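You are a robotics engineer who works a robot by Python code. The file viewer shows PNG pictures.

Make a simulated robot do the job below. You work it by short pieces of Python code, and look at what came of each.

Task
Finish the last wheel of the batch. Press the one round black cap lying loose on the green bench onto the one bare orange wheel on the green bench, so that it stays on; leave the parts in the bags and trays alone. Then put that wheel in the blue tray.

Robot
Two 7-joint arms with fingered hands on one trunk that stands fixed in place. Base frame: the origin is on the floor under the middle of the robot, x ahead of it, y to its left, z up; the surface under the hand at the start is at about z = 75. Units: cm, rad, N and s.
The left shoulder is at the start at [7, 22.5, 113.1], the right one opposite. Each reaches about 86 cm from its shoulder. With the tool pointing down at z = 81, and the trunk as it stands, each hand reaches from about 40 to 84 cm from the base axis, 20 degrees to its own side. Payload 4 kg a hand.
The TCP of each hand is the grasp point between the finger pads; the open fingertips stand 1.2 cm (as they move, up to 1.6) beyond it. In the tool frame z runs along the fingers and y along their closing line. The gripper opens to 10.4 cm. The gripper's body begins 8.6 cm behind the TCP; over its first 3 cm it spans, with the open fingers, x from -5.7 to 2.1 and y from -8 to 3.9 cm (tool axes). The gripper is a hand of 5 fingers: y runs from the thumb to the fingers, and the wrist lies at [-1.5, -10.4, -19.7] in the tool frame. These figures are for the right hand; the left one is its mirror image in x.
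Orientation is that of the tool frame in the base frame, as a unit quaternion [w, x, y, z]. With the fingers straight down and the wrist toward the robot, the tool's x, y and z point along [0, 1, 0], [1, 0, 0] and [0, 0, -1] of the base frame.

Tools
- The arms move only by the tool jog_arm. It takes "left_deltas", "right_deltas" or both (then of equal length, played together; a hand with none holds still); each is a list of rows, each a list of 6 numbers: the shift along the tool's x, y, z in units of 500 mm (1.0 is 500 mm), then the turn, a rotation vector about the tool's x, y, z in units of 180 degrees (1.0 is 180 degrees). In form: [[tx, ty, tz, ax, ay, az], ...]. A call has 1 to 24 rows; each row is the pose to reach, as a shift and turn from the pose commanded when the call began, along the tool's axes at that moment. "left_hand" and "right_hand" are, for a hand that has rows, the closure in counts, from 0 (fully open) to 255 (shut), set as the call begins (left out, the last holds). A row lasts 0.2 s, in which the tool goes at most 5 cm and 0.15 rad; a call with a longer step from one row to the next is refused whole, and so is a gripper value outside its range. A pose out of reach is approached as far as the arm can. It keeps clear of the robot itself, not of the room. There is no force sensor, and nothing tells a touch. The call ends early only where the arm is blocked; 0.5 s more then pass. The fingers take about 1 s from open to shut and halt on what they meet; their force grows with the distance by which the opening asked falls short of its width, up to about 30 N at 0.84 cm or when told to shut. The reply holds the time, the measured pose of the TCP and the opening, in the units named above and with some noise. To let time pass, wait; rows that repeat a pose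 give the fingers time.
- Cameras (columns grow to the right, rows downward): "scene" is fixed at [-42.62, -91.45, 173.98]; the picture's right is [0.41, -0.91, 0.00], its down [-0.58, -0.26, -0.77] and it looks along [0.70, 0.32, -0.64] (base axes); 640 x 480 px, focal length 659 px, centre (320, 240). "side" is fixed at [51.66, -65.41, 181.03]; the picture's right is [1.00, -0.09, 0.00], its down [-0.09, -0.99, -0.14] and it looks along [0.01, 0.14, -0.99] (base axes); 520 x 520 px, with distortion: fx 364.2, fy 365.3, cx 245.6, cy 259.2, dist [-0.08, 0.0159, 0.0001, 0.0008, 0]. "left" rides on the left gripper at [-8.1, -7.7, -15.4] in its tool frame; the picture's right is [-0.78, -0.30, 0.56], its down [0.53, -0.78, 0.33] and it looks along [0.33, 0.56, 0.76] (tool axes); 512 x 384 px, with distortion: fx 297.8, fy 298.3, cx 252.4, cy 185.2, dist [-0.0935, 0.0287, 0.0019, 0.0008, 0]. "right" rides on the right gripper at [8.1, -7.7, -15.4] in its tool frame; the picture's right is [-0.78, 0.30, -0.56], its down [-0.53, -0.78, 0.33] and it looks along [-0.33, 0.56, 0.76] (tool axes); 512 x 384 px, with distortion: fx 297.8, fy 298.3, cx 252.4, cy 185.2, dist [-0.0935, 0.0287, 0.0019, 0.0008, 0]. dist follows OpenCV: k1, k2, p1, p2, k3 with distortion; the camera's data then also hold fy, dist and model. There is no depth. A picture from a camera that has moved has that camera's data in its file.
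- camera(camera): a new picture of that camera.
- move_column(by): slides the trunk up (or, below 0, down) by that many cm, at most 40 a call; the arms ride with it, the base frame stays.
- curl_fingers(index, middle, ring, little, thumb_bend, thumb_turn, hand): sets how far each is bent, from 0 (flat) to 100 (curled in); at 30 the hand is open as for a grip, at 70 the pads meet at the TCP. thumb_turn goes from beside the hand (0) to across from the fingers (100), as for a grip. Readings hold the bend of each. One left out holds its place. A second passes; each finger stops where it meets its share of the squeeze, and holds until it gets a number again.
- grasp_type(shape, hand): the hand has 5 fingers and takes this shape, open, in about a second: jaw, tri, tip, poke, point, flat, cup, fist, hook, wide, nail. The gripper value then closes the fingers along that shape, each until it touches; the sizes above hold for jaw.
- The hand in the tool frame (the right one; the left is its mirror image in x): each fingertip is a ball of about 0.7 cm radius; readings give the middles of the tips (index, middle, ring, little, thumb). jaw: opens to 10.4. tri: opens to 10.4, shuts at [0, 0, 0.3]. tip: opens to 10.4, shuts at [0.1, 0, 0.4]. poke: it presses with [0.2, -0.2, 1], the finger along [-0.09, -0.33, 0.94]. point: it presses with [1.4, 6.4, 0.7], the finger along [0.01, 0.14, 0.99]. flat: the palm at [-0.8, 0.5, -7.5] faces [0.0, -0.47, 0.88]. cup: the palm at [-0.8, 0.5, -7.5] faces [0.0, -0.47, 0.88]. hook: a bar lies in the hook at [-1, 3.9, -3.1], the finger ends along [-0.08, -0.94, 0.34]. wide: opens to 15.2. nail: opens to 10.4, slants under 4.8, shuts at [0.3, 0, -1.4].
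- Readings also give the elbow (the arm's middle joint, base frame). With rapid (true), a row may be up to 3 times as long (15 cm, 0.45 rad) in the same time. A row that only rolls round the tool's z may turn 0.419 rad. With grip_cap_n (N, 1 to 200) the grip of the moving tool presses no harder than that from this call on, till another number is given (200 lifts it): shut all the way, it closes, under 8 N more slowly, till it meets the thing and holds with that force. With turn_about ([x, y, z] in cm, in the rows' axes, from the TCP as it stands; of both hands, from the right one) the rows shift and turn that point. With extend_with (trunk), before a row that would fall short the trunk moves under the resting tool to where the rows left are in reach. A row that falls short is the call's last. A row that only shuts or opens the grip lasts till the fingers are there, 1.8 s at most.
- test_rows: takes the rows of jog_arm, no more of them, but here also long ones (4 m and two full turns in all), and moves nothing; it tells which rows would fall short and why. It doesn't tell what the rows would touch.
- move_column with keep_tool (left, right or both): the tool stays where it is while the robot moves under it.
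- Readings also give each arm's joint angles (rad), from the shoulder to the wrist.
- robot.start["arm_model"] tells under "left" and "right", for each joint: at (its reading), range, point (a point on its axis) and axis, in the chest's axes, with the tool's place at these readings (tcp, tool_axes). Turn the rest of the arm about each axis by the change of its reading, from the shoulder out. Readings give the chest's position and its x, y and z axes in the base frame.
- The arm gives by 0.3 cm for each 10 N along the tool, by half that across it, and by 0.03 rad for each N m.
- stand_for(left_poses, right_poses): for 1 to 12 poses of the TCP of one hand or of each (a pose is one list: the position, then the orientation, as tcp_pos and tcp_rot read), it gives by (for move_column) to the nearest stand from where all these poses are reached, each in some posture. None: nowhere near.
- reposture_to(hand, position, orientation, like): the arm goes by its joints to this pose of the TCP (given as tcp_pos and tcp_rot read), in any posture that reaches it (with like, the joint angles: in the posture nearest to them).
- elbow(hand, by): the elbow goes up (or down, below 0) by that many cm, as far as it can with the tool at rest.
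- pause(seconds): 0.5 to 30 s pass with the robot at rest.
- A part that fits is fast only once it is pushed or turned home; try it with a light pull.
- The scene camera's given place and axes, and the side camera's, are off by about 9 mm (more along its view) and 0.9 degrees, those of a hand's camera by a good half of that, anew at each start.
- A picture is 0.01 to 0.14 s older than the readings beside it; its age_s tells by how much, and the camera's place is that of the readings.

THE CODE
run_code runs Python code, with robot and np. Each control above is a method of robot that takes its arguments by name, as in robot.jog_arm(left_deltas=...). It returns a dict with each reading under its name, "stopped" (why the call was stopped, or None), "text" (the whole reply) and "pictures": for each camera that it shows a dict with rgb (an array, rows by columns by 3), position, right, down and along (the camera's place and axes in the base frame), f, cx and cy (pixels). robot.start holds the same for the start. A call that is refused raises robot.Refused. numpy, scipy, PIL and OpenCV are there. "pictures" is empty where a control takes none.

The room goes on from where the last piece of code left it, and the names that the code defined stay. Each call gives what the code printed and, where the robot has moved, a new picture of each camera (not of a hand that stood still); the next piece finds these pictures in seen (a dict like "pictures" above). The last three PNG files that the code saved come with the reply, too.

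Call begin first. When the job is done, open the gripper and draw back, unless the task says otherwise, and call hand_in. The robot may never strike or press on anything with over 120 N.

Request:
begin()

```text
The code runs in /workdir/runs/start0.
time: 0.0
left_tcp_pos: [60.47, -8.13, 105.17]
left_tcp_rot: [0.0, 0.708, 0.707, 0.0]
left_opening: 10.37
left_shape: jaw
left_bend: [30.0, 30.0, 30.0, 30.0, 30.0, 97.0]
left_fingertips: [[-0.65, 5.76, 0.27], [1.09, 5.87, 0.41], [2.85, 6.01, 0.03], [4.34, 5.67, -1.89], [0.01, -5.93, 0.17]]
left_joint angles: [1.571, -0.003, -1.183, 1.302, 0.841, -1.703, 1.124]
left_elbow: [40.02, 20.39, 113.94]
right_tcp_pos: [33.83, -49.27, 95.51]
right_tcp_rot: [-0.001, 0.708, 0.707, 0.001]
right_opening: 10.34
right_shape: jaw
right_bend: [30.0, 30.0, 30.0, 30.0, 30.0, 97.0]
right_fingertips: [[0.58, 5.91, 0.22], [-1.22, 5.87, 0.43], [-2.85, 5.91, -0.04], [-4.36, 5.71, -1.86], [0.04, -5.91, 0.17]]
right_joint angles: [0.061, 2.56, -0.946, 2.194, 0.836, 0.243, 1.269]
right_elbow: [6.65, -41.93, 139.7]
trunk travel left (down, up): [-62.6, 31.4]
chest position: [-0.08, 0.02, 113.15]
chest axes: [[1.0, -0.0004, -0.0002], [0.0004, 1.0, 0.0002], [0.0002, -0.0002, 1.0]]
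at 0 s; pictures: scene, right, left, side
```

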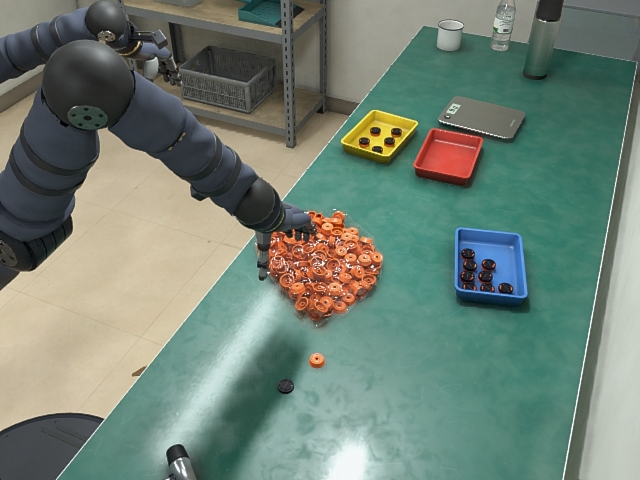

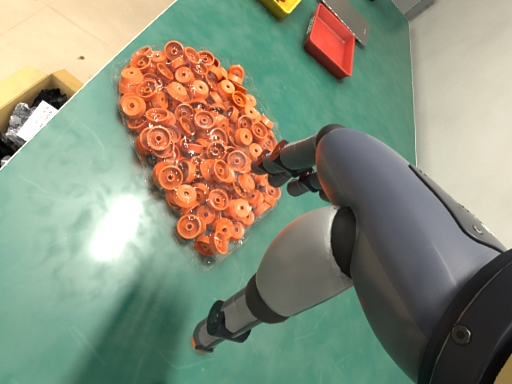

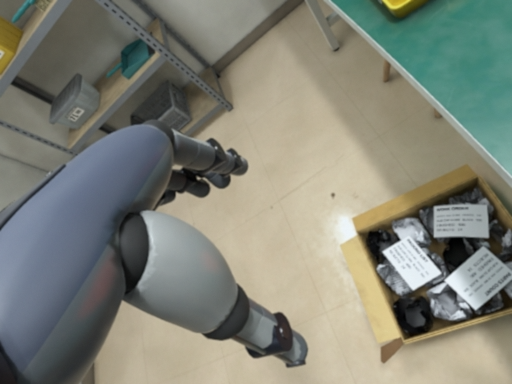

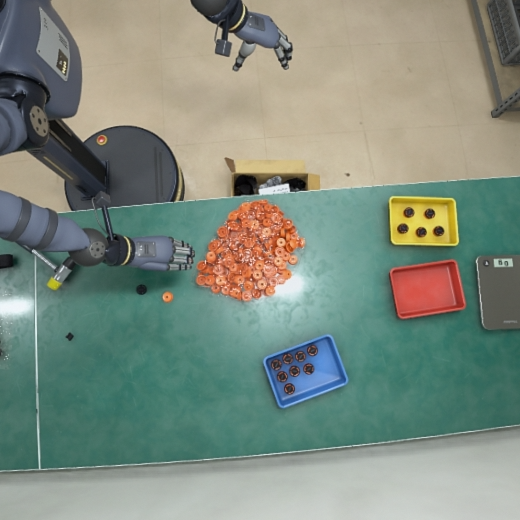

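```python
import numpy as np, cv2, json
from PIL import Image
S=robot.start
print(S.keys())
for k,p in S['pictures'].items():
    print(k,{a:(b if a!='rgb' else b.shape) for a,b in p.items()})
print(S['arm_model'])
def crop(p,box,scale,name):
    im=Image.fromarray(p['rgb'].astype(np.uint8)).crop(box)
    im=im.resize((int(im.width*scale),int(im.height*scale)),Image.BICUBIC); im.save(name)
crop(S['pictures']['scene'],(240,320,360,420),8,'a.png')
crop(S['pictures']['side'],(20,230,220,370),5,'b.png')
crop(S['pictures']['scene'],(430,210,550,320),8,'c.png')
```

```text
dict_keys(['stopped', 'text', 'time', 'left_tcp_pos', 'left_tcp_rot', 'left_opening', 'left_shape', 'left_bend', 'left_fingertips', 'left_joint angles', 'left_elbow', 'right_tcp_pos', 'right_tcp_rot', 'right_opening', 'right_shape', 'right_bend', 'right_fingertips', 'right_joint angles', 'right_elbow', 'trunk travel left (down, up)', 'chest position', 'chest axes', 'pictures', 'arm_model'])
scene {'position': array([-42.62, -91.45, 173.98]), 'right': array([ 0.4104, -0.9119,  0.    ]), 'down': array([-0.5834, -0.2625, -0.7686]), 'along': array([ 0.7009,  0.3154, -0.6397]), 'f': 659.4, 'cx': 320.0, 'cy': 240.0, 'age_s': 0.047, 'rgb': (480, 640, 3)}
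right {'position': array([ 26.21, -41.3 , 110.94]), 'right': array([ 0.2973, -0.7759,  0.5563]), 'down': array([-0.7764, -0.5356, -0.3322]), 'along': array([ 0.5557, -0.3332, -0.7617]), 'f': 297.8, 'cx': 252.4, 'cy': 185.2, 'fy': 298.3, 'dist': array([-0.0935,  0.0287,  0.0019,  0.0008,  0.    ]), 'model': 'radial', 'age_s': 0.045, 'rgb': (384, 512, 3)}
left {'position': array([ 52.86, -16.4 , 120.69]), 'right': array([-0.2941, -0.7774, -0.5561]), 'down': array([-0.7777,  0.5327, -0.3335]), 'along': array([ 0.5556,  0.3344, -0.7613]), 'f': 297.8, 'cx': 252.4, 'cy': 185.2, 'fy': 298.3, 'dist': array([-0.0935,  0.0287,  0.0019,  0.0008,  0.    ]), 'model': 'radial', 'age_s': 0.024, 'rgb': (384, 512, 3)}
side {'position': array([ 51.66, -65.41, 181.03]), 'right': array([ 0.9963, -0.086 ,  0.    ]), 'down': array([-0.0851, -0.9859, -0.1438]), 'along': array([ 0.0124,  0.1433, -0.9896]), 'f': 364.2, 'cx': 245.6, 'cy': 259.2, 'fy': 365.3, 'dist': array([-0.08  ,  0.0159,  0.0001,  0.0008,  0.    ]), 'model': 'radial', 'age_s': 0.087, 'rgb': (520, 520, 3)}
{'left': {'at': [1.57062, -0.00349, -1.18333, 1.30149, 0.84073, -1.70431, 1.12347], 'range': [[-1.15192, 2.96706], [-0.40143, 2.56563], [-2.56563, 2.56563], [0.03491, 2.51327], [-2.86234, 2.86234], [-2.00713, 2.00713], [-3.00197, 3.00197]], 'point': [[6.98, 15.52, 0.0], [6.98, 22.52, 0.0], [16.88, 22.49, 0.0], [39.98, 20.56, 0.76], [44.51, 12.18, 4.17], [50.06, -6.65, 11.85], [53.37, -6.65, 7.46]], 'axis': [[0.0, -1.0, 0.0002], [0.0, 0.0002, 1.0], [-1.0, 0.0035, 0.0], [-0.0013, -0.3781, -0.9258], [-0.263, 0.8933, -0.3644], [-0.7197, -0.4332, -0.5425], [-0.6018, -0.0003, 0.7987]], 'slides': [False, False, False, False, False, False, False], 'tcp': [60.5, -8.15, -7.87], 'tool_axes': [[-0.0008, 1.0, -0.0001], [1.0, 0.0008, -0.0001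], [-0.0001, -0.0001, -1.0]]}, 'right': {'at': [0.06178, 2.56005, -0.94597, 2.1944, 0.83654, 0.24347, 1.26938], 'range': [[-1.15192, 2.96706], [-0.40143, 2.56563], [-2.56563, 2.56563], [0.03491, 2.51327], [-2.86234, 2.86234], [-2.00713, 2.00713], [-3.00197, 3.00197]], 'point': [[6.98, -15.48, 0.01], [6.98, -22.48, 0.01], [6.47, -27.92, 8.27], [6.5, -41.96, 26.72], [12.35, -45.92, 19.48], [23.45, -50.75, 2.22], [26.76, -50.75, -2.17]], 'axis': [[0.0, -1.0, 0.0002], [-0.9981, 0.0, -0.062], [-0.0518, -0.5492, 0.8341], [0.7896, 0.4889, 0.3709], [0.5266, -0.2294, -0.8186], [0.763, -0.2972, 0.5741], [0.6014, 0.0008, -0.7989]], 'slides': [False, False, False, False, False, False, False], 'tcp': [33.89, -49.24, -17.51], 'tool_axes': [[-0.0002, 1.0, 0.0008], [1.0, 0.0002, -0.0005], [-0.0005, 0.0008, -1.0]]}}
at 0 s; pictures: a.png, b.png, c.png
```

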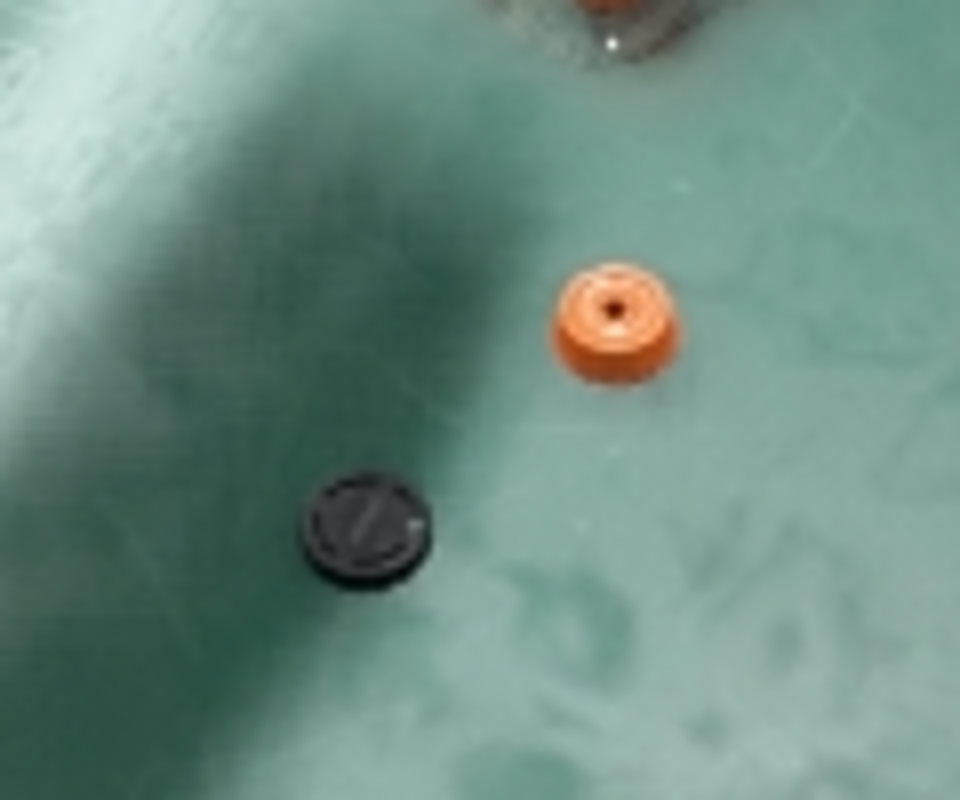

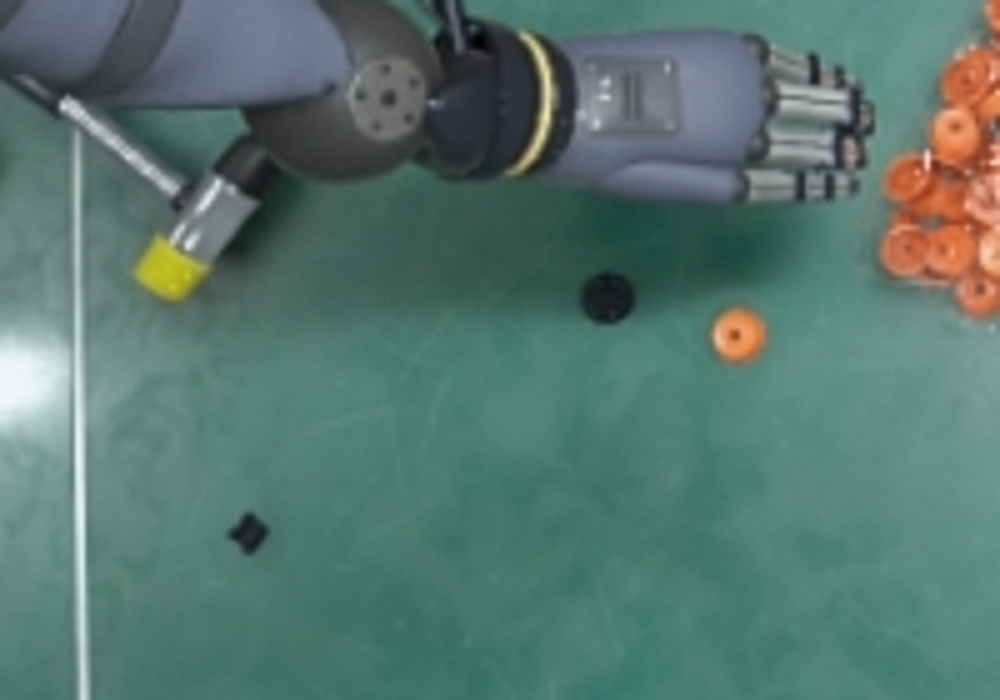

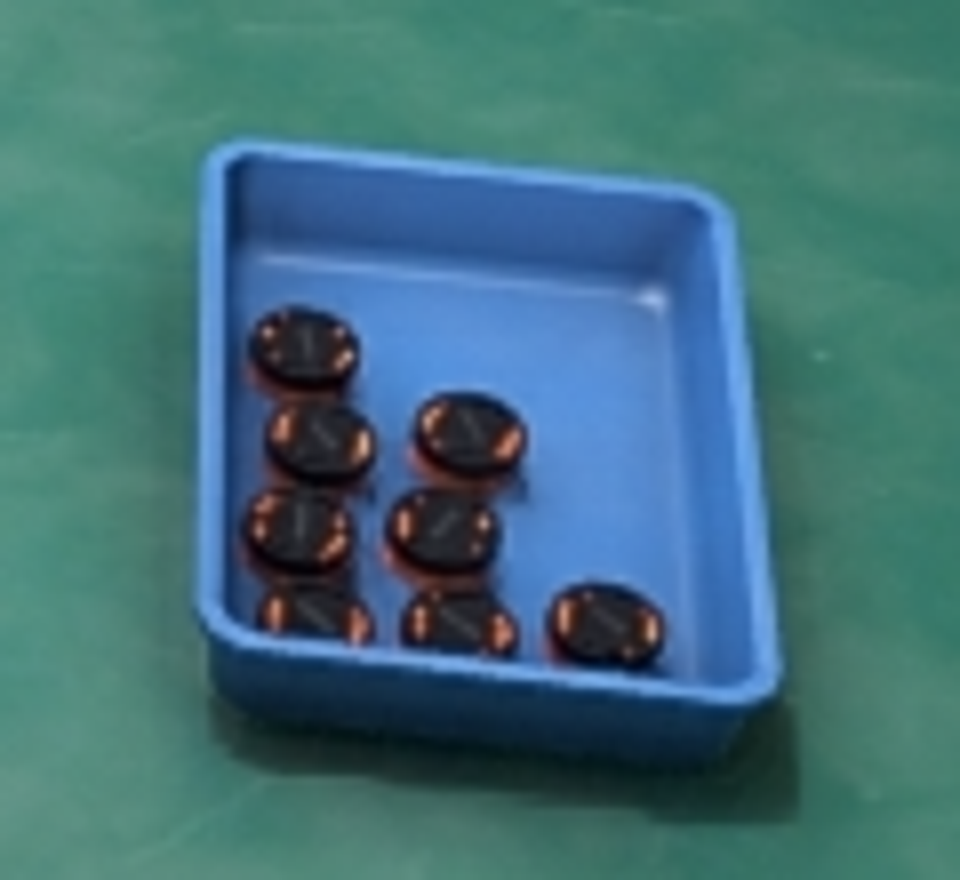

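```python
from scipy.spatial.transform import Rotation as Rot
def Kd(p):
    K=np.array([[p['f'],0,p['cx']],[0,p.get('fy',p['f']),p['cy']],[0,0,1.]])
    return K,np.array(p.get('dist',np.zeros(5)),float)
def camR(p): return np.stack([p['right'],p['down'],p['along']],1)
def ray(p,uv):
    K,d=Kd(p)
    n=cv2.undistortPointsIter(np.array([[uv]],float),K,d,None,None,(3,100,1e-9))[0,0]
    v=camR(p)@np.array([n[0],n[1],1]); return np.array(p['position'],float),v/np.linalg.norm(v)
def onz(p,uv,z):
    o,v=ray(p,uv); return o+v*(z-o[2])/v[2]
def proj(p,X):
    K,d=Kd(p); X=np.atleast_2d(np.array(X,float))
    Xc=(X-p['position'])@camR(p)
    return cv2.projectPoints(Xc,np.zeros(3),np.zeros(3),K,d)[0][:,0]
def tri(obs):
    A=np.zeros((3,3));b=np.zeros(3)
    rs=[ray(p,uv) for p,uv in obs]
    for o,v in rs:
        M=np.eye(3)-np.outer(v,v);A+=M;b+=M@o
    X=np.linalg.solve(A,b)
    return X,[float(np.linalg.norm((np.eye(3)-np.outer(v,v))@(X-o))) for o,v in rs]
np.set_printoptions(precision=3,suppress=True)
P=S['pictures']
print('wheel',tri([(P['scene'],(316.4,358.3)),(P['side'],(166.7,296.6))]))
print('cap',tri([(P['scene'],(285.4,385)),(P['side'],(141.2,289.2))]))
for uv in [(263,359),(331,334),(348,381),(280,408)]: print(onz(P['side'],uv,79))
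for uv in [(456,228),(520,233),(527,298),(455,290)]: print(onz(P['scene'],uv,79))
print('hammer',onz(P['side'],(54,284),77),onz(P['side'],(70,266),77), 'blk',onz(P['side'],(70,336),75))
for uv in [(196,282),(245,301),(300,250),(255,200),(210,245)]: print('bag',onz(P['side'],uv,76))
for uv in [(60,212),(520,176),(40,470),(520,426)]: print('bench',onz(P['side'],uv,75))
```

```text
wheel (array([ 29.865, -58.72 ,  79.236]), [0.572067475750897, 0.5720674757508896])
cap (array([ 22.545, -55.977,  78.503]), [0.5944763140775077, 0.5944763140775219])
[ 55.312 -78.476  79.   ]
[ 74.694 -73.454  79.   ]
[ 77.968 -86.516  79.   ]
[ 58.713 -91.871  79.   ]
[ 78.233 -71.398  79.   ]
[ 82.443 -85.193  79.   ]
[ 61.909 -90.638  79.   ]
[ 58.171 -76.645  79.   ]
hammer [ -3.526 -52.802  77.   ] [  1.424 -47.912  77.   ] blk [ -0.041 -68.142  75.   ]
bag [ 38.103 -55.588  76.   ]
bag [ 51.764 -62.224  76.   ]
bag [ 69.086 -48.866  76.   ]
bag [ 57.309 -32.67   76.   ]
bag [ 42.93  -45.121  76.   ]
bench [ -2.536 -30.612  75.   ]
bench [142.547 -30.908  75.   ]
bench [ -10.58  -105.239   75.   ]
bench [ 128.327 -105.671   75.   ]
at 0 s; pictures: none, as the robot has not moved
```

```python
def q2R(q): return Rot.from_quat([q[1],q[2],q[3],q[0]]).as_matrix()
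def R2q(R):
    q=Rot.from_matrix(R).as_quat(); return [q[3],q[0],q[1],q[2]]
R0=np.array([[0,1,0],[1,0,0],[0,0,-1.]])
def Ryaw(deg): return Rot.from_euler('z',deg,degrees=True).as_matrix()@R0
class St: pass
st=St(); st.p=np.array(S['right_tcp_pos'],float); st.R=R0.copy(); st.last=S
def rows_to(p,R,step=2.5,astep=0.1,p0=None,Rs=None,nmin=1):
    p0=st.p if p0 is None else p0; Rs=st.R if Rs is None else Rs
    d=Rs.T@(np.array(p,float)-p0); rv=Rot.from_matrix(Rs.T@R).as_rotvec()
    n=max(nmin,int(np.ceil(np.linalg.norm(d)/step-1e-9)),int(np.ceil(np.linalg.norm(rv)/astep-1e-9)))
    return [list(d*(i/n)/50)+list(rv*(i/n)/np.pi) for i in range(1,n+1)]
def show(r):
    Rm=q2R(r['right_tcp_rot'])
    print('t',r['time'],'stop',r['stopped'],'tcp',r['right_tcp_pos'],'err',np.array(r['right_tcp_pos'])-st.p,'rerr(deg)',np.degrees(Rot.from_matrix(Rm@st.R.T).as_rotvec()),'open',r['right_opening'])
for yaw in (0,-30,-60,-90):
  for pos in [(22,-56,76),(29.5,-58.5,76),(70,-84,79)]:
    rows=rows_to(pos,Ryaw(yaw),step=8,astep=.3)
    r=robot.test_rows(right_deltas=rows)
    print(yaw,pos,r['text'])
```

```text
0 (22, -56, 76) every row is in reach
right fingertips at the last pose, as now bent (base frame): [[27.9, -55.4, 75.7], [28.0, -57.1, 75.6], [28.0, -58.8, 76.0], [27.8, -60.3, 77.9], [16.2, -56.0, 75.8]]
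0 (29.5, -58.5, 76) every row is in reach
right fingertips at the last pose, as now bent (base frame): [[35.4, -57.9, 75.7], [35.5, -59.6, 75.6], [35.5, -61.3, 76.0], [35.3, -62.8, 77.9], [23.7, -58.5, 75.8]]
0 (70, -84, 79) right hand would fall short: row 5, 6, 7 (row 5: the arm is stretched; short by 4.5 cm and 0.0 rad; no clear posture reaches the last pose from here; with extend_with the robot looks for a place from which the rows are in reach)
right fingertips at the last pose, as now bent (base frame): [[75.9, -83.4, 78.7], [76.0, -85.1, 78.6], [76.0, -86.8, 79.0], [75.8, -88.3, 80.9], [64.2, -84.0, 78.8]]
-30 (22, -56, 76) every row is in reach
right fingertips at the last pose, as now bent (base frame): [[27.4, -58.3, 75.7], [26.6, -59.9, 75.6], [25.8, -61.3, 76.0], [24.8, -62.5, 77.9], [16.9, -53.0, 75.9]]
-30 (29.5, -58.5, 76) every row is in reach
right fingertips at the last pose, as now bent (base frame): [[34.9, -60.8, 75.7], [34.1, -62.4, 75.6], [33.3, -63.8, 76.0], [32.3, -65.0, 77.9], [24.4, -55.5, 75.8]]
-30 (70, -84, 79) right hand would fall short: row 5, 6, 7 (row 5: joint 1 at its end (1 is at the shoulder); short by 5.5 cm and 0.052 rad; no clear posture reaches the last pose from here; with extend_with the robot looks for a place from which the rows are in reach)
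right fingertips at the last pose, as now bent (base frame): [[75.4, -86.3, 78.7], [74.6, -87.9, 78.6], [73.8, -89.3, 79.0], [72.9, -90.5, 80.9], [65.0, -81.0, 78.8]]
-60 (22, -56, 76) every row is in reach
right fingertips at the last pose, as now bent (base frame): [[25.5, -60.7, 75.7], [24.1, -61.6, 75.6], [22.6, -62.5, 76.0], [21.2, -63.1, 77.9], [19.1, -50.9, 75.9]]
-60 (29.5, -58.5, 76) every row is in reach
right fingertips at the last pose, as now bent (base frame): [[33.0, -63.2, 75.7], [31.6, -64.1, 75.6], [30.1, -65.0, 76.0], [28.7, -65.6, 77.9], [26.6, -53.4, 75.8]]
-60 (70, -84, 79) right hand would fall short: row 5, 6, 7 (row 5: joint 1 at its end (1 is at the shoulder); short by 4.5 cm and 0.087 rad; no clear posture reaches the last pose from here; with extend_with the robot looks for a place from which the rows are in reach)
right fingertips at the last pose, as now bent (base frame): [[73.5, -88.7, 78.7], [72.1, -89.6, 78.6], [70.6, -90.5, 79.0], [69.2, -91.0, 80.9], [67.1, -78.9, 78.8]]
-90 (22, -56, 76) every row is in reach
right fingertips at the last pose, as now bent (base frame): [[22.7, -61.8, 75.7], [21.0, -61.9, 75.6], [19.3, -61.9, 76.0], [17.8, -61.7, 77.9], [22.1, -50.1, 75.9]]
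-90 (29.5, -58.5, 76) every row is in reach
right fingertips at the last pose, as now bent (base frame): [[30.2, -64.3, 75.7], [28.5, -64.4, 75.6], [26.8, -64.4, 76.0], [25.3, -64.2, 77.9], [29.6, -52.6, 75.8]]
-90 (70, -84, 79) right hand would fall short: row 5, 6, 7 (row 5: joint 1, 2, 7 at its end (1 is at the shoulder); short by 6.3 cm and 0.192 rad; no clear posture reaches the last pose from here; with extend_with the robot looks for a place from which the rows are in reach)
right fingertips at the last pose, as now bent (base frame): [[70.7, -89.8, 78.7], [69.0, -89.9, 78.6], [67.3, -89.9, 79.0], [65.8, -89.7, 80.9], [70.1, -78.1, 78.8]]
at 0 s; pictures: scene, side
```

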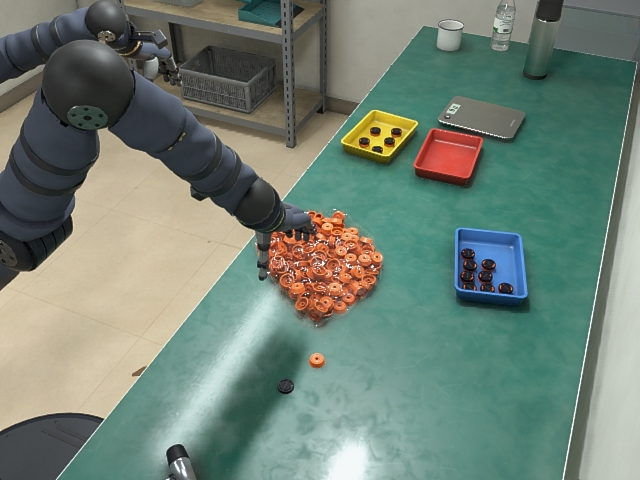

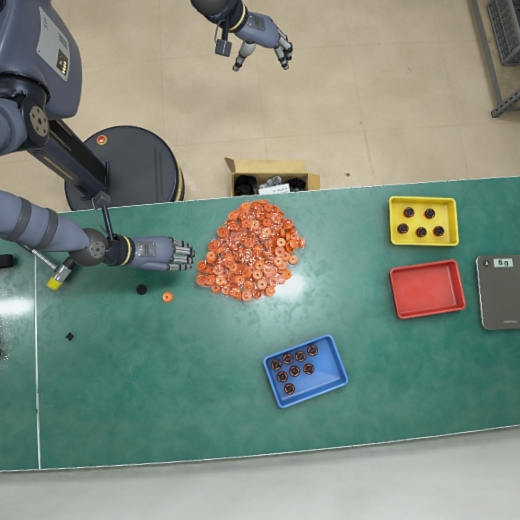

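```python
views=[]
def jog(rows,**kw):
    r=robot.jog_arm(right_deltas=rows,**kw); st.last=r; return r
def goto(p,R=None,step=2.5,astep=0.1,hold=0,nmin=1,quiet=False,**kw):
    R=st.R if R is None else R
    p=np.array(p,float)
    rows=rows_to(p,R,step,astep,nmin=nmin)
    if len(rows)+hold>24:
        mid=(st.p+p)/2; Rm=st.R@Rot.from_rotvec(Rot.from_matrix(st.R.T@R).as_rotvec()/2).as_matrix()
        r=goto(mid,Rm,step,astep,0,1,quiet,**kw)
        if r['stopped']: return r
        return goto(p,R,step,astep,hold,1,quiet,**kw)
    rows+= [rows[-1]]*hold
    r=jog(rows,**kw)
    st.p=p; st.R=R.copy()
    if not quiet: show(r)
    if r['stopped']: print(r['text'])
    return r
def snap(tag=None):
    r=robot.camera(camera='right'); p=r['pictures']['right']
    v=dict(p=p,r=r,cmdp=st.p.copy(),cmdR=st.R.copy(),tag=tag); views.append(v); return v
r=goto((24,-55,88),Ryaw(-30))
print(r['text'])
r=robot.grasp_type(shape='nail',hand='right'); print(r['text'])
v=snap('v0'); print(v['r'].keys()); print(v['r']['text'])
```

```text
t 1.7 stop None tcp [24.0, -55.0, 87.88] err [ 0.    0.   -0.12] rerr(deg) [ 0.412 -0.027  0.158] open 10.34
time: 1.7
left_tcp_pos: [60.45, -8.17, 105.17]
left_tcp_rot: [0.0, 0.708, 0.707, 0.0]
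left_opening: 10.37
left_shape: jaw
left_bend: [30.0, 30.0, 30.0, 30.0, 30.0, 97.0]
left_fingertips: [[-0.65, 5.76, 0.27], [1.09, 5.87, 0.41], [2.85, 6.01, 0.03], [4.34, 5.67, -1.89], [0.01, -5.93, 0.17]]
left_joint angles: [1.571, -0.005, -1.183, 1.299, 0.841, -1.703, 1.122]
left_elbow: [40.02, 20.39, 113.94]
right_tcp_pos: [24.0, -55.0, 87.88]
right_tcp_rot: [-0.003, 0.865, 0.501, 0.002]
right_opening: 10.34
right_shape: jaw
right_bend: [30.0, 30.0, 30.0, 30.0, 30.0, 97.0]
right_fingertips: [[0.58, 5.91, 0.22], [-1.22, 5.87, 0.43], [-2.85, 5.91, -0.04], [-4.36, 5.71, -1.86], [0.04, -5.91, 0.17]]
right_joint angles: [0.733, 2.36, -1.506, 2.292, 0.738, -0.304, 1.274]
right_elbow: [-7.77, -47.55, 129.29]
right joints allow a turn about the tool's z of: [2.094, -6.283]
trunk travel left (down, up): [-62.6, 31.4]
chest position: [-0.12, 0.0, 113.15]
chest axes: [[1.0, 0.0, 0.0002], [0.0, 1.0, 0.0004], [-0.0002, -0.0004, 1.0]]
time: 2.6
left_tcp_pos: [60.48, -8.16, 105.16]
left_tcp_rot: [0.0, 0.708, 0.707, 0.0]
left_opening: 10.37
left_shape: jaw
left_bend: [30.0, 30.0, 30.0, 30.0, 30.0, 97.0]
left_fingertips: [[-0.65, 5.76, 0.27], [1.09, 5.87, 0.41], [2.85, 6.01, 0.03], [4.34, 5.67, -1.89], [0.01, -5.93, 0.17]]
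left_joint angles: [1.571, -0.005, -1.183, 1.3, 0.841, -1.703, 1.122]
left_elbow: [40.02, 20.39, 113.94]
right_tcp_pos: [24.02, -55.0, 87.91]
right_tcp_rot: [-0.003, 0.865, 0.502, 0.0]
right_opening: 10.29
right_shape: nail
right_bend: [31.0, 90.0, 93.0, 92.0, 30.0, 97.0]
right_fingertips: [[0.08, 5.78, 0.3], [-0.98, -0.27, -4.31], [-2.45, -0.68, -5.23], [-3.78, -0.77, -5.55], [0.04, -5.91, 0.17]]
right_joint angles: [0.73, 2.36, -1.503, 2.292, 0.738, -0.305, 1.274]
right_elbow: [-7.59, -47.32, 129.5]
trunk travel left (down, up): [-62.6, 31.4]
chest position: [-0.1, 0.01, 113.15]
chest axes: [[1.0, 0.0, 0.0], [0.0, 1.0, 0.0003], [0.0, -0.0003, 1.0]]
dict_keys(['stopped', 'text', 'taken', 'pictures'])
taken
at 3 s; pictures: scene, right, side
```

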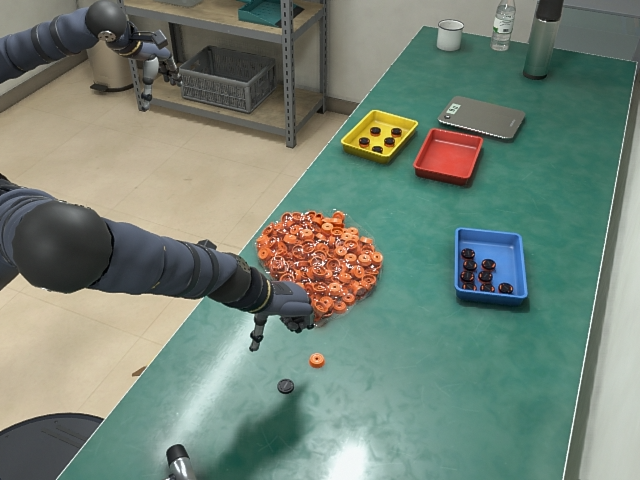

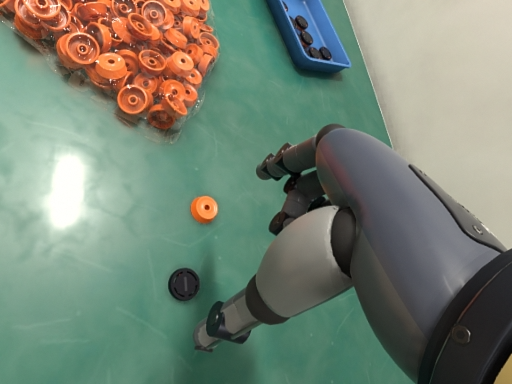

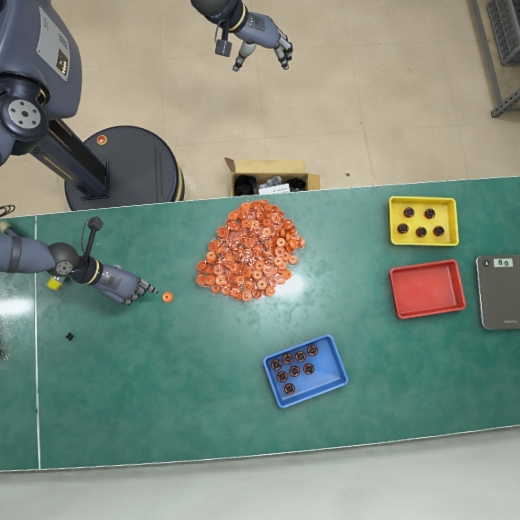

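```python
p=views[0]['p']
print({a:b for a,b in p.items() if a!='rgb'})
print(onz(p,(206,207),76.3),onz(p,(184,283),75.6))
crop(p,(140,170,260,320),6,'a.png')
```

```text
{'position': array([ 21.35, -44.28, 103.45]), 'right': array([-0.128, -0.824,  0.552]), 'down': array([-0.94 , -0.078, -0.333]), 'along': array([ 0.318, -0.561, -0.764]), 'f': 297.8, 'cx': 252.4, 'cy': 185.2, 'fy': 298.3, 'dist': array([-0.093,  0.029,  0.002,  0.001,  0.   ]), 'model': 'radial', 'age_s': 0.015}
[ 29.691 -57.885  76.3  ] [ 22.329 -55.251  75.6  ]
at 3 s; pictures: a.png
```

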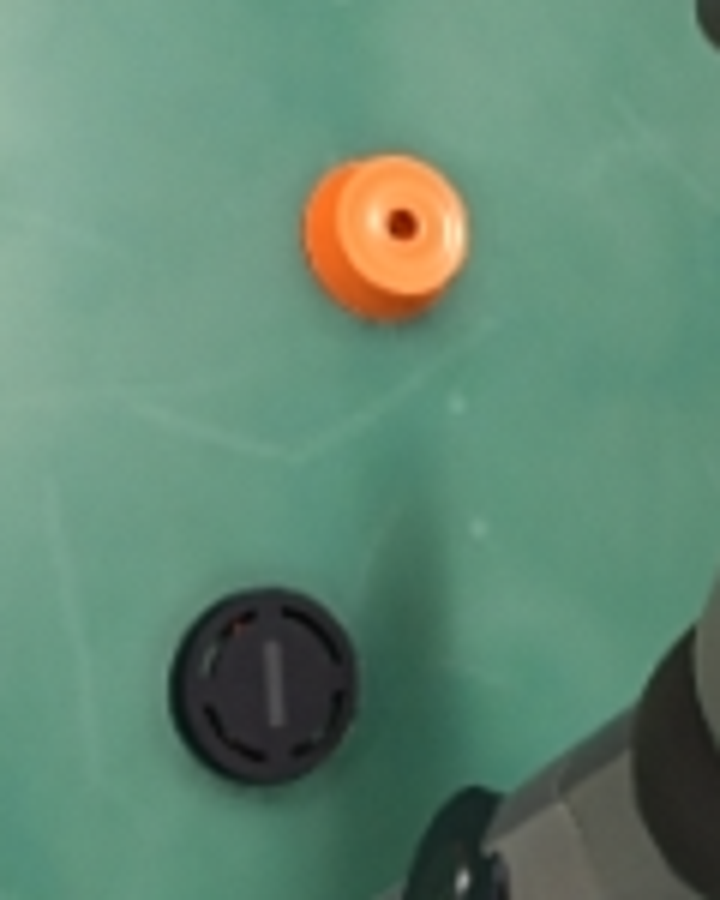

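```python
def snap(tag=None):
    r=robot.camera(camera='right'); p=r['pictures']['right']
    v=dict(p=p,r=st.last,cmdp=st.p.copy(),cmdR=st.R.copy(),tag=tag); views.append(v); return v
views[0]['r']=r
for pos,yaw in [((25,-57,81.5),-30),((25,-58,82),10),((28,-62,84),-20),((24,-58,82),-70),((22,-58,83),-100)]:
    r=goto(pos,Ryaw(yaw),hold=1)
    if r['stopped']: break
    print(r['right_joint angles'],r['right_elbow'])
    snap()
ims=[v['p']['rgb'] for v in views]
Image.fromarray(np.vstack([np.hstack(ims[:3]),np.hstack(ims[3:6])]).astype(np.uint8)).save('a.png')
```

```text
t 3.9 stop None tcp [25.0, -56.96, 81.42] err [ 0.    0.04 -0.08] rerr(deg) [0.298 0.172 0.257] open 10.39
[0.934, 2.171, -1.731, 2.154, 0.552, -0.36, 1.326] [-6.89, -50.65, 123.05]
t 5.6 stop None tcp [24.98, -58.0, 82.02] err [-0.02  0.    0.02] rerr(deg) [-0.351  0.295  0.139] open 10.39
[0.428, 2.131, -1.489, 1.874, 0.393, 0.379, 1.089] [0.56, -51.49, 127.72]
t 7.1 stop None tcp [28.25, -61.97, 84.03] err [0.25 0.03 0.03] rerr(deg) [0.094 0.066 0.05 ] open 10.39
[0.428, 2.147, -1.382, 1.922, 0.635, 0.012, 1.325] [0.44, -51.21, 127.98]
t 9.4 stop None tcp [24.03, -58.02, 82.11] err [ 0.03 -0.02  0.11] rerr(deg) [-0.245  0.073  0.149] open 10.39
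[0.92, 2.08, -1.634, 2.262, 0.578, -0.979, 1.957] [-4.41, -52.41, 121.89]
t 10.9 stop None tcp [22.03, -57.94, 82.87] err [ 0.03  0.06 -0.13] rerr(deg) [-0.02  -0.228  0.13 ] open 10.39
[0.967, 2.005, -1.564, 2.258, 0.826, -1.363, 2.281] [-2.91, -53.48, 120.11]
at 11 s; pictures: scene, right, side, a.png
```

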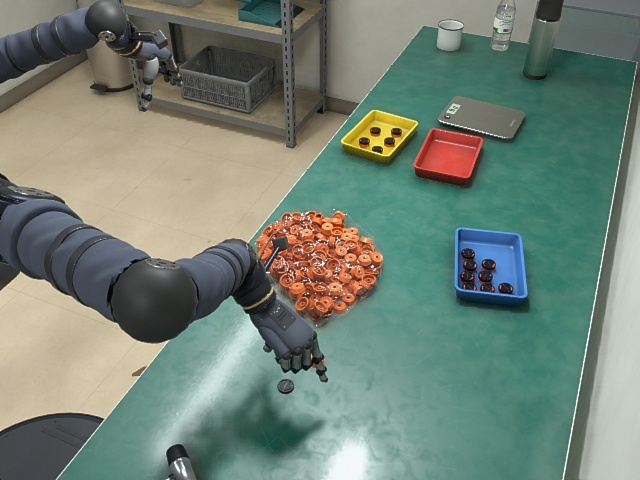

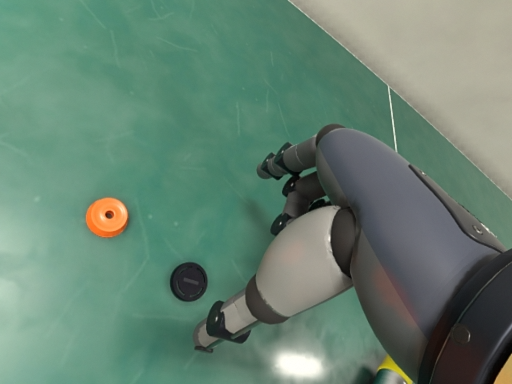

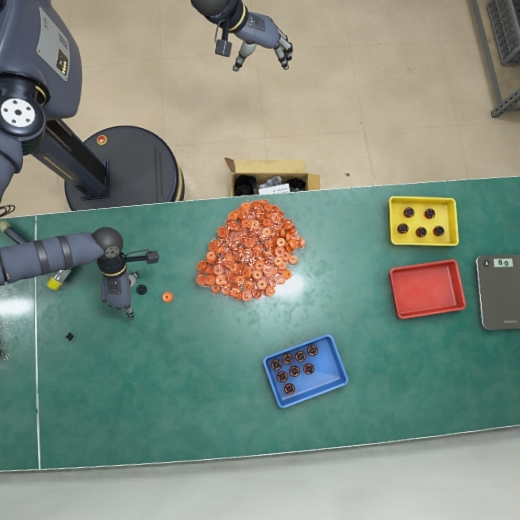

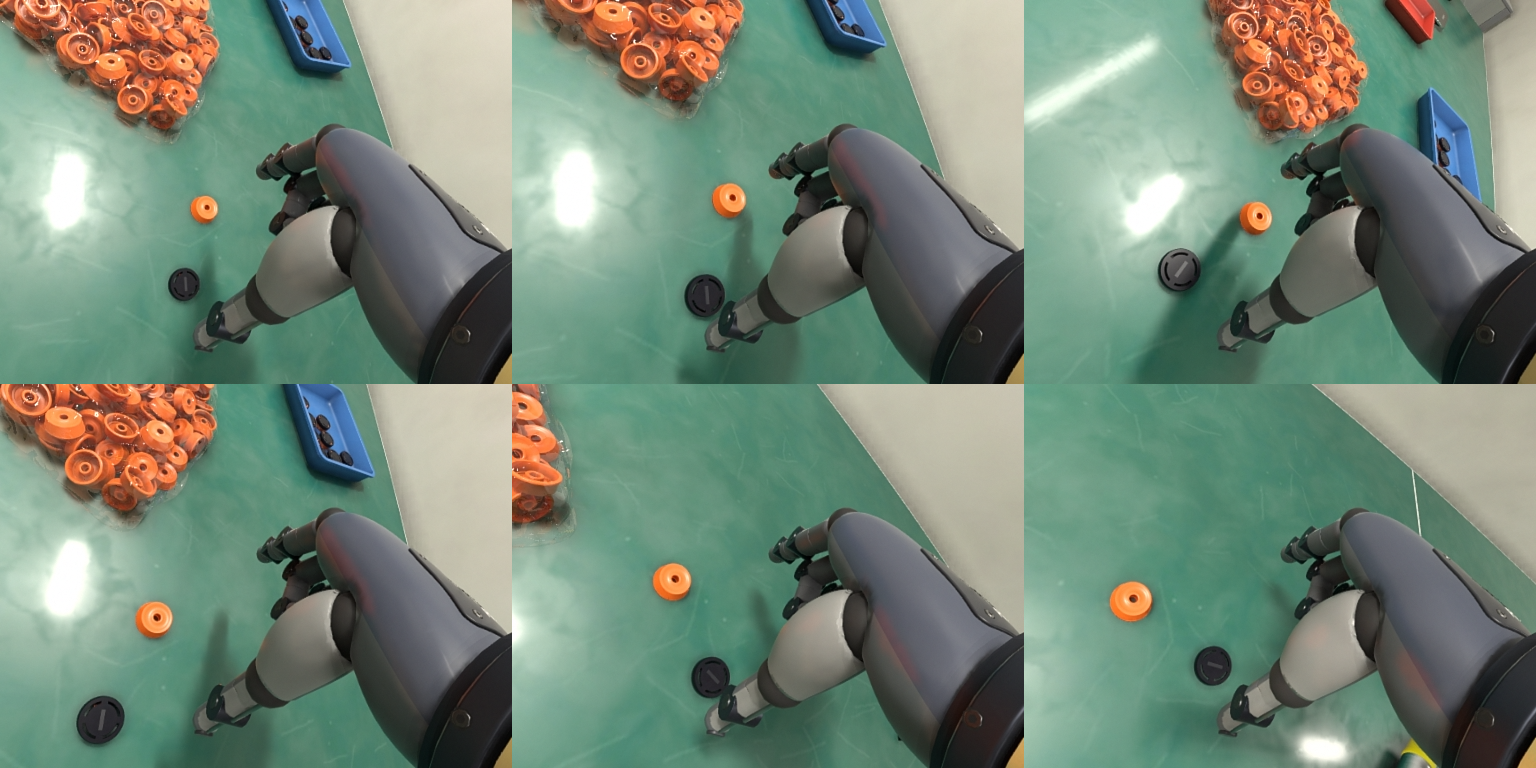

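```python
def zoom(rgb,c,half=30,s=8,gamma=1.0,marks=()):
    x0=int(round(c[0]))-half;y0=int(round(c[1]))-half
    im=np.array(Image.fromarray(rgb.astype(np.uint8)).crop((x0,y0,x0+2*half,y0+2*half)))
    im=cv2.resize(im,None,fx=s,fy=s,interpolation=cv2.INTER_CUBIC)
    if gamma!=1: im=(255*(im/255.)**gamma).astype(np.uint8)
    for m in marks:
        col=(0,255,255) if len(m)==2 else m[2]
        cv2.circle(im,(int(round((m[0]-x0+.5)*s-.5)),int(round((m[1]-y0+.5)*s-.5))),1,col,-1)
    return im
def hole(rgb,g,rad=5):
    x0,y0=int(round(g[0])),int(round(g[1]))
    for it in range(3):
        w=rgb[y0-rad:y0+rad+1,x0-rad:x0+rad+1].astype(float)
        G=w[...,1]; m=np.clip((np.percentile(G,75)-15-G)/(0.6*(np.percentile(G,75)-G.min())),0,1)
        yy,xx=np.mgrid[y0-rad:y0+rad+1,x0-rad:x0+rad+1]
        m*=((xx-x0)**2+(yy-y0)**2<=rad*rad+1)
        c=(float((m*xx).sum()/m.sum()),float((m*yy).sum()/m.sum())); x0,y0=int(round(c[0])),int(round(c[1]))
    return c
def bar(rgb,g,rad=10):
    x0,y0=int(round(g[0])),int(round(g[1]))
    for it in range(3):
        w=rgb[y0-rad:y0+rad+1,x0-rad:x0+rad+1].astype(float).mean(2)
        yy,xx=np.mgrid[y0-rad:y0+rad+1,x0-rad:x0+rad+1]
        ins=((xx-x0)**2+(yy-y0)**2<=rad*rad+1)
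        med=np.median(w[ins]); m=np.clip((w-med-5)/12,0,1)*ins
        c=(float((m*xx).sum()/m.sum()),float((m*yy).sum()/m.sum())); x0,y0=int(round(c[0])),int(round(c[1]))
    return c
gw=[(206,207),(220,198),(235,216),(156,233),(162,195),(109,215)]
gc=[(185,284),(194,295),(156,269),(102,335),(199,292),(190,281)]
row1=[];row2=[]
for v,a,b,rad in zip(views,gw,gc,(8,11,11,12,10,10)):
    rgb=v['p']['rgb']; v['w']=hole(rgb,a); v['c']=bar(rgb,b,rad); print(v['w'],v['c'])
    row1.append(zoom(rgb,v['w'],28,5,marks=[v['w']])); row2.append(zoom(rgb,v['c'],28,5,0.6,marks=[v['c']]))
Image.fromarray(np.vstack([np.hstack(row1),np.hstack(row2)])).save('a.png')
print(tri([(v['p'],v['w']) for v in views])); print(tri([(v['p'],v['c']) for v in views]))
```

```text
(206.63322209064484, 207.01194961782755) (185.19147398843933, 283.1372832369943)
(220.2844036697248, 197.1979534227241) (194.628583840139, 294.4448305821025)
(235.21321660547872, 215.63696695848634) (155.39300817592334, 265.2441499859036)
(156.69830836645266, 232.87827371853663) (101.4905325443787, 335.12278106508876)
(162.8067030397506, 194.41413354117955) (200.67617617617623, 292.434934934935)
(108.90745546514187, 214.0964152188256) (190.58498224251647, 280.8340943683409)
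(array([ 30.016, -58.601,  75.037]), [0.06294456890777181, 0.08479388297953647, 0.20669780733082024, 0.26100309631775204, 0.17866738211177052, 0.3576158048942008])
(array([ 22.253, -55.659,  74.826]), [0.08101503734395074, 0.0586467635539109, 0.39797365352273745, 0.23535825908391575, 0.2386218236838927, 0.41463025415344124])
at 11 s; pictures: a.png
```

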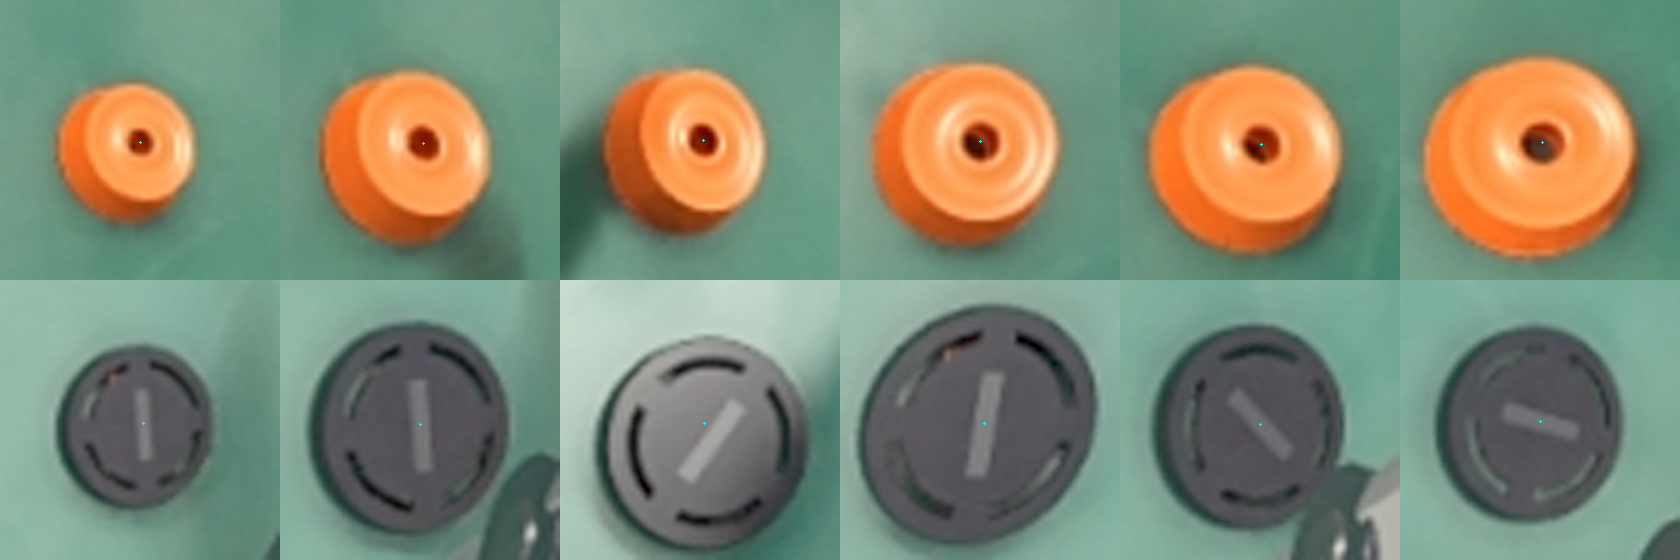

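```python
views[2]['c']=(156.9,268.6)
for v in views:
    Rm=q2R(v['r']['right_tcp_rot']); tp=np.array(v['r']['right_tcp_pos'])
    print(Rm.T@(v['p']['position']-tp), (Rm.T@camR(v['p']))[:,2])
def Rt(yaw,ax=0,ay=0): return Ryaw(yaw)@Rot.from_rotvec(np.radians([ax,ay,0])).as_matrix()
for pos,R in [((25,-58,83),Rt(-60,0,22)),((26,-59,83.5),Rt(-40,0,-20)),((25,-58,84),Rt(-40,-22,0)),((26,-60,84),Rt(-30,15,0))]:
    t=robot.test_rows(right_deltas=rows_to(pos,R,8,.3)); print(t['text'])
```

```text
[  8.03   -7.717 -15.476] [-0.332  0.558  0.76 ]
[  8.115  -7.708 -15.396] [-0.33   0.558  0.761]
[  8.043  -7.683 -15.445] [-0.332  0.558  0.76 ]
[  8.081  -7.793 -15.318] [-0.335  0.555  0.762]
[  8.124  -7.623 -15.139] [-0.335  0.555  0.762]
[  8.141  -7.653 -15.565] [-0.336  0.556  0.761]
every row is in reach
right fingertips at the last pose, as now bent (base frame): [[28.1, -62.9, 82.9], [22.7, -59.0, 87.1], [20.9, -59.6, 87.3], [19.7, -60.2, 87.4], [22.1, -52.7, 82.9]]
every row is in reach
right fingertips at the last pose, as now bent (base frame): [[30.5, -62.7, 83.3], [26.3, -58.2, 88.3], [25.3, -58.9, 89.7], [24.6, -59.5, 90.6], [21.4, -55.2, 83.4]]
every row is in reach
right fingertips at the last pose, as now bent (base frame): [[29.3, -61.4, 86.0], [22.9, -57.4, 88.3], [21.4, -58.1, 89.0], [20.3, -58.9, 89.5], [20.9, -54.5, 81.6]]
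every row is in reach
right fingertips at the last pose, as now bent (base frame): [[30.9, -62.7, 82.3], [26.4, -61.2, 88.7], [25.5, -62.5, 89.6], [24.9, -63.6, 90.2], [21.0, -57.1, 85.4]]
at 11 s; pictures: scene, side
```

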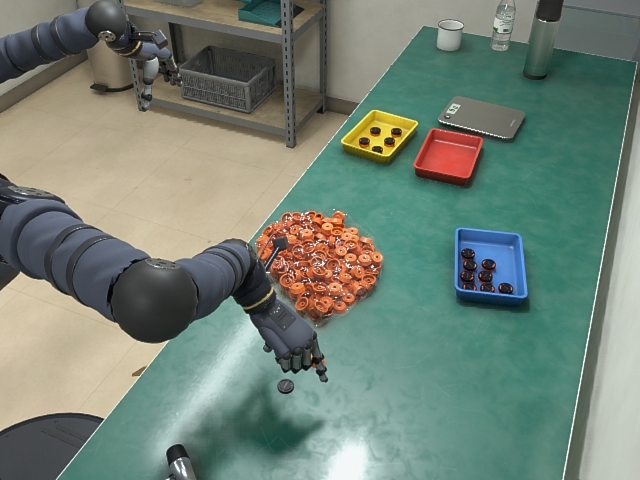

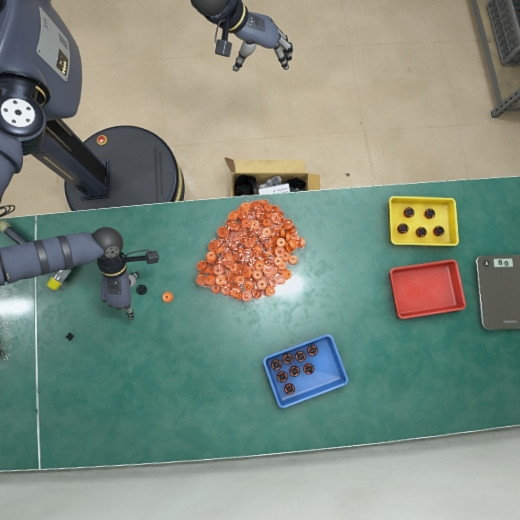

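```python
def settle(t=0.6):
    r=robot.pause(seconds=t); st.last=r; return r
def ssnap(tag=None,t=0.6):
    settle(t); v=snap(tag)
    Rm=q2R(v['r']['right_tcp_rot']); tp=np.array(v['r']['right_tcp_pos'])
    v['rel']=(Rm.T@(v['p']['position']-tp), Rm.T@camR(v['p']))
    return v
v=ssnap(); print(v['rel'][0]); show(v['r'])
for pos,R in [((25,-58,83),Rt(-60,0,22)),((26,-59,83.5),Rt(-40,0,-20)),((25,-58,84),Rt(-40,-22,0)),((26,-60,84),Rt(-30,15,0)),((27,-58,82),Rt(-45,0,0))]:
    r=goto(pos,R,quiet=True)
    if r['stopped']: break
    v=ssnap(); show(v['r']); print(v['rel'][0],v['rel'][1][:,2])
ims=[v['p']['rgb'] for v in views[6:]]
Image.fromarray(np.vstack([np.hstack(ims[:3]),np.hstack(ims[3:6])]).astype(np.uint8)).save('a.png')
```

```text
[  8.147  -7.675 -15.555]
t 11.5 stop None tcp [22.04, -57.95, 82.87] err [ 0.04  0.05 -0.13] rerr(deg) [-0.02  -0.228  0.13 ] open 10.39
t 14.2 stop None tcp [25.05, -58.04, 83.1] err [ 0.05 -0.04  0.1 ] rerr(deg) [-0.048  0.019 -0.008] open 10.39
[  8.022  -7.733 -15.326] [-0.334  0.554  0.763]
t 17.1 stop None tcp [26.04, -59.03, 83.57] err [ 0.04 -0.03  0.07] rerr(deg) [-0.028  0.201  0.087] open 10.39
[  8.112  -7.639 -15.346] [-0.333  0.556  0.762]
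t 19.2 stop None tcp [25.07, -57.97, 84.0] err [0.07 0.03 0.  ] rerr(deg) [0.068 0.387 0.066] open 10.39
[  8.189  -7.619 -15.344] [-0.334  0.555  0.762]
t 21.8 stop None tcp [26.15, -60.03, 83.97] err [ 0.15 -0.03 -0.03] rerr(deg) [ 0.107  0.022 -0.005] open 10.39
[  8.076  -7.655 -15.294] [-0.336  0.554  0.762]
t 23.7 stop None tcp [27.01, -58.01, 81.96] err [ 0.01 -0.01 -0.04] rerr(deg) [0.317 0.131 0.39 ] open 10.39
[  8.127  -7.661 -15.469] [-0.335  0.555  0.761]
at 24 s; pictures: scene, right, side, a.png
```

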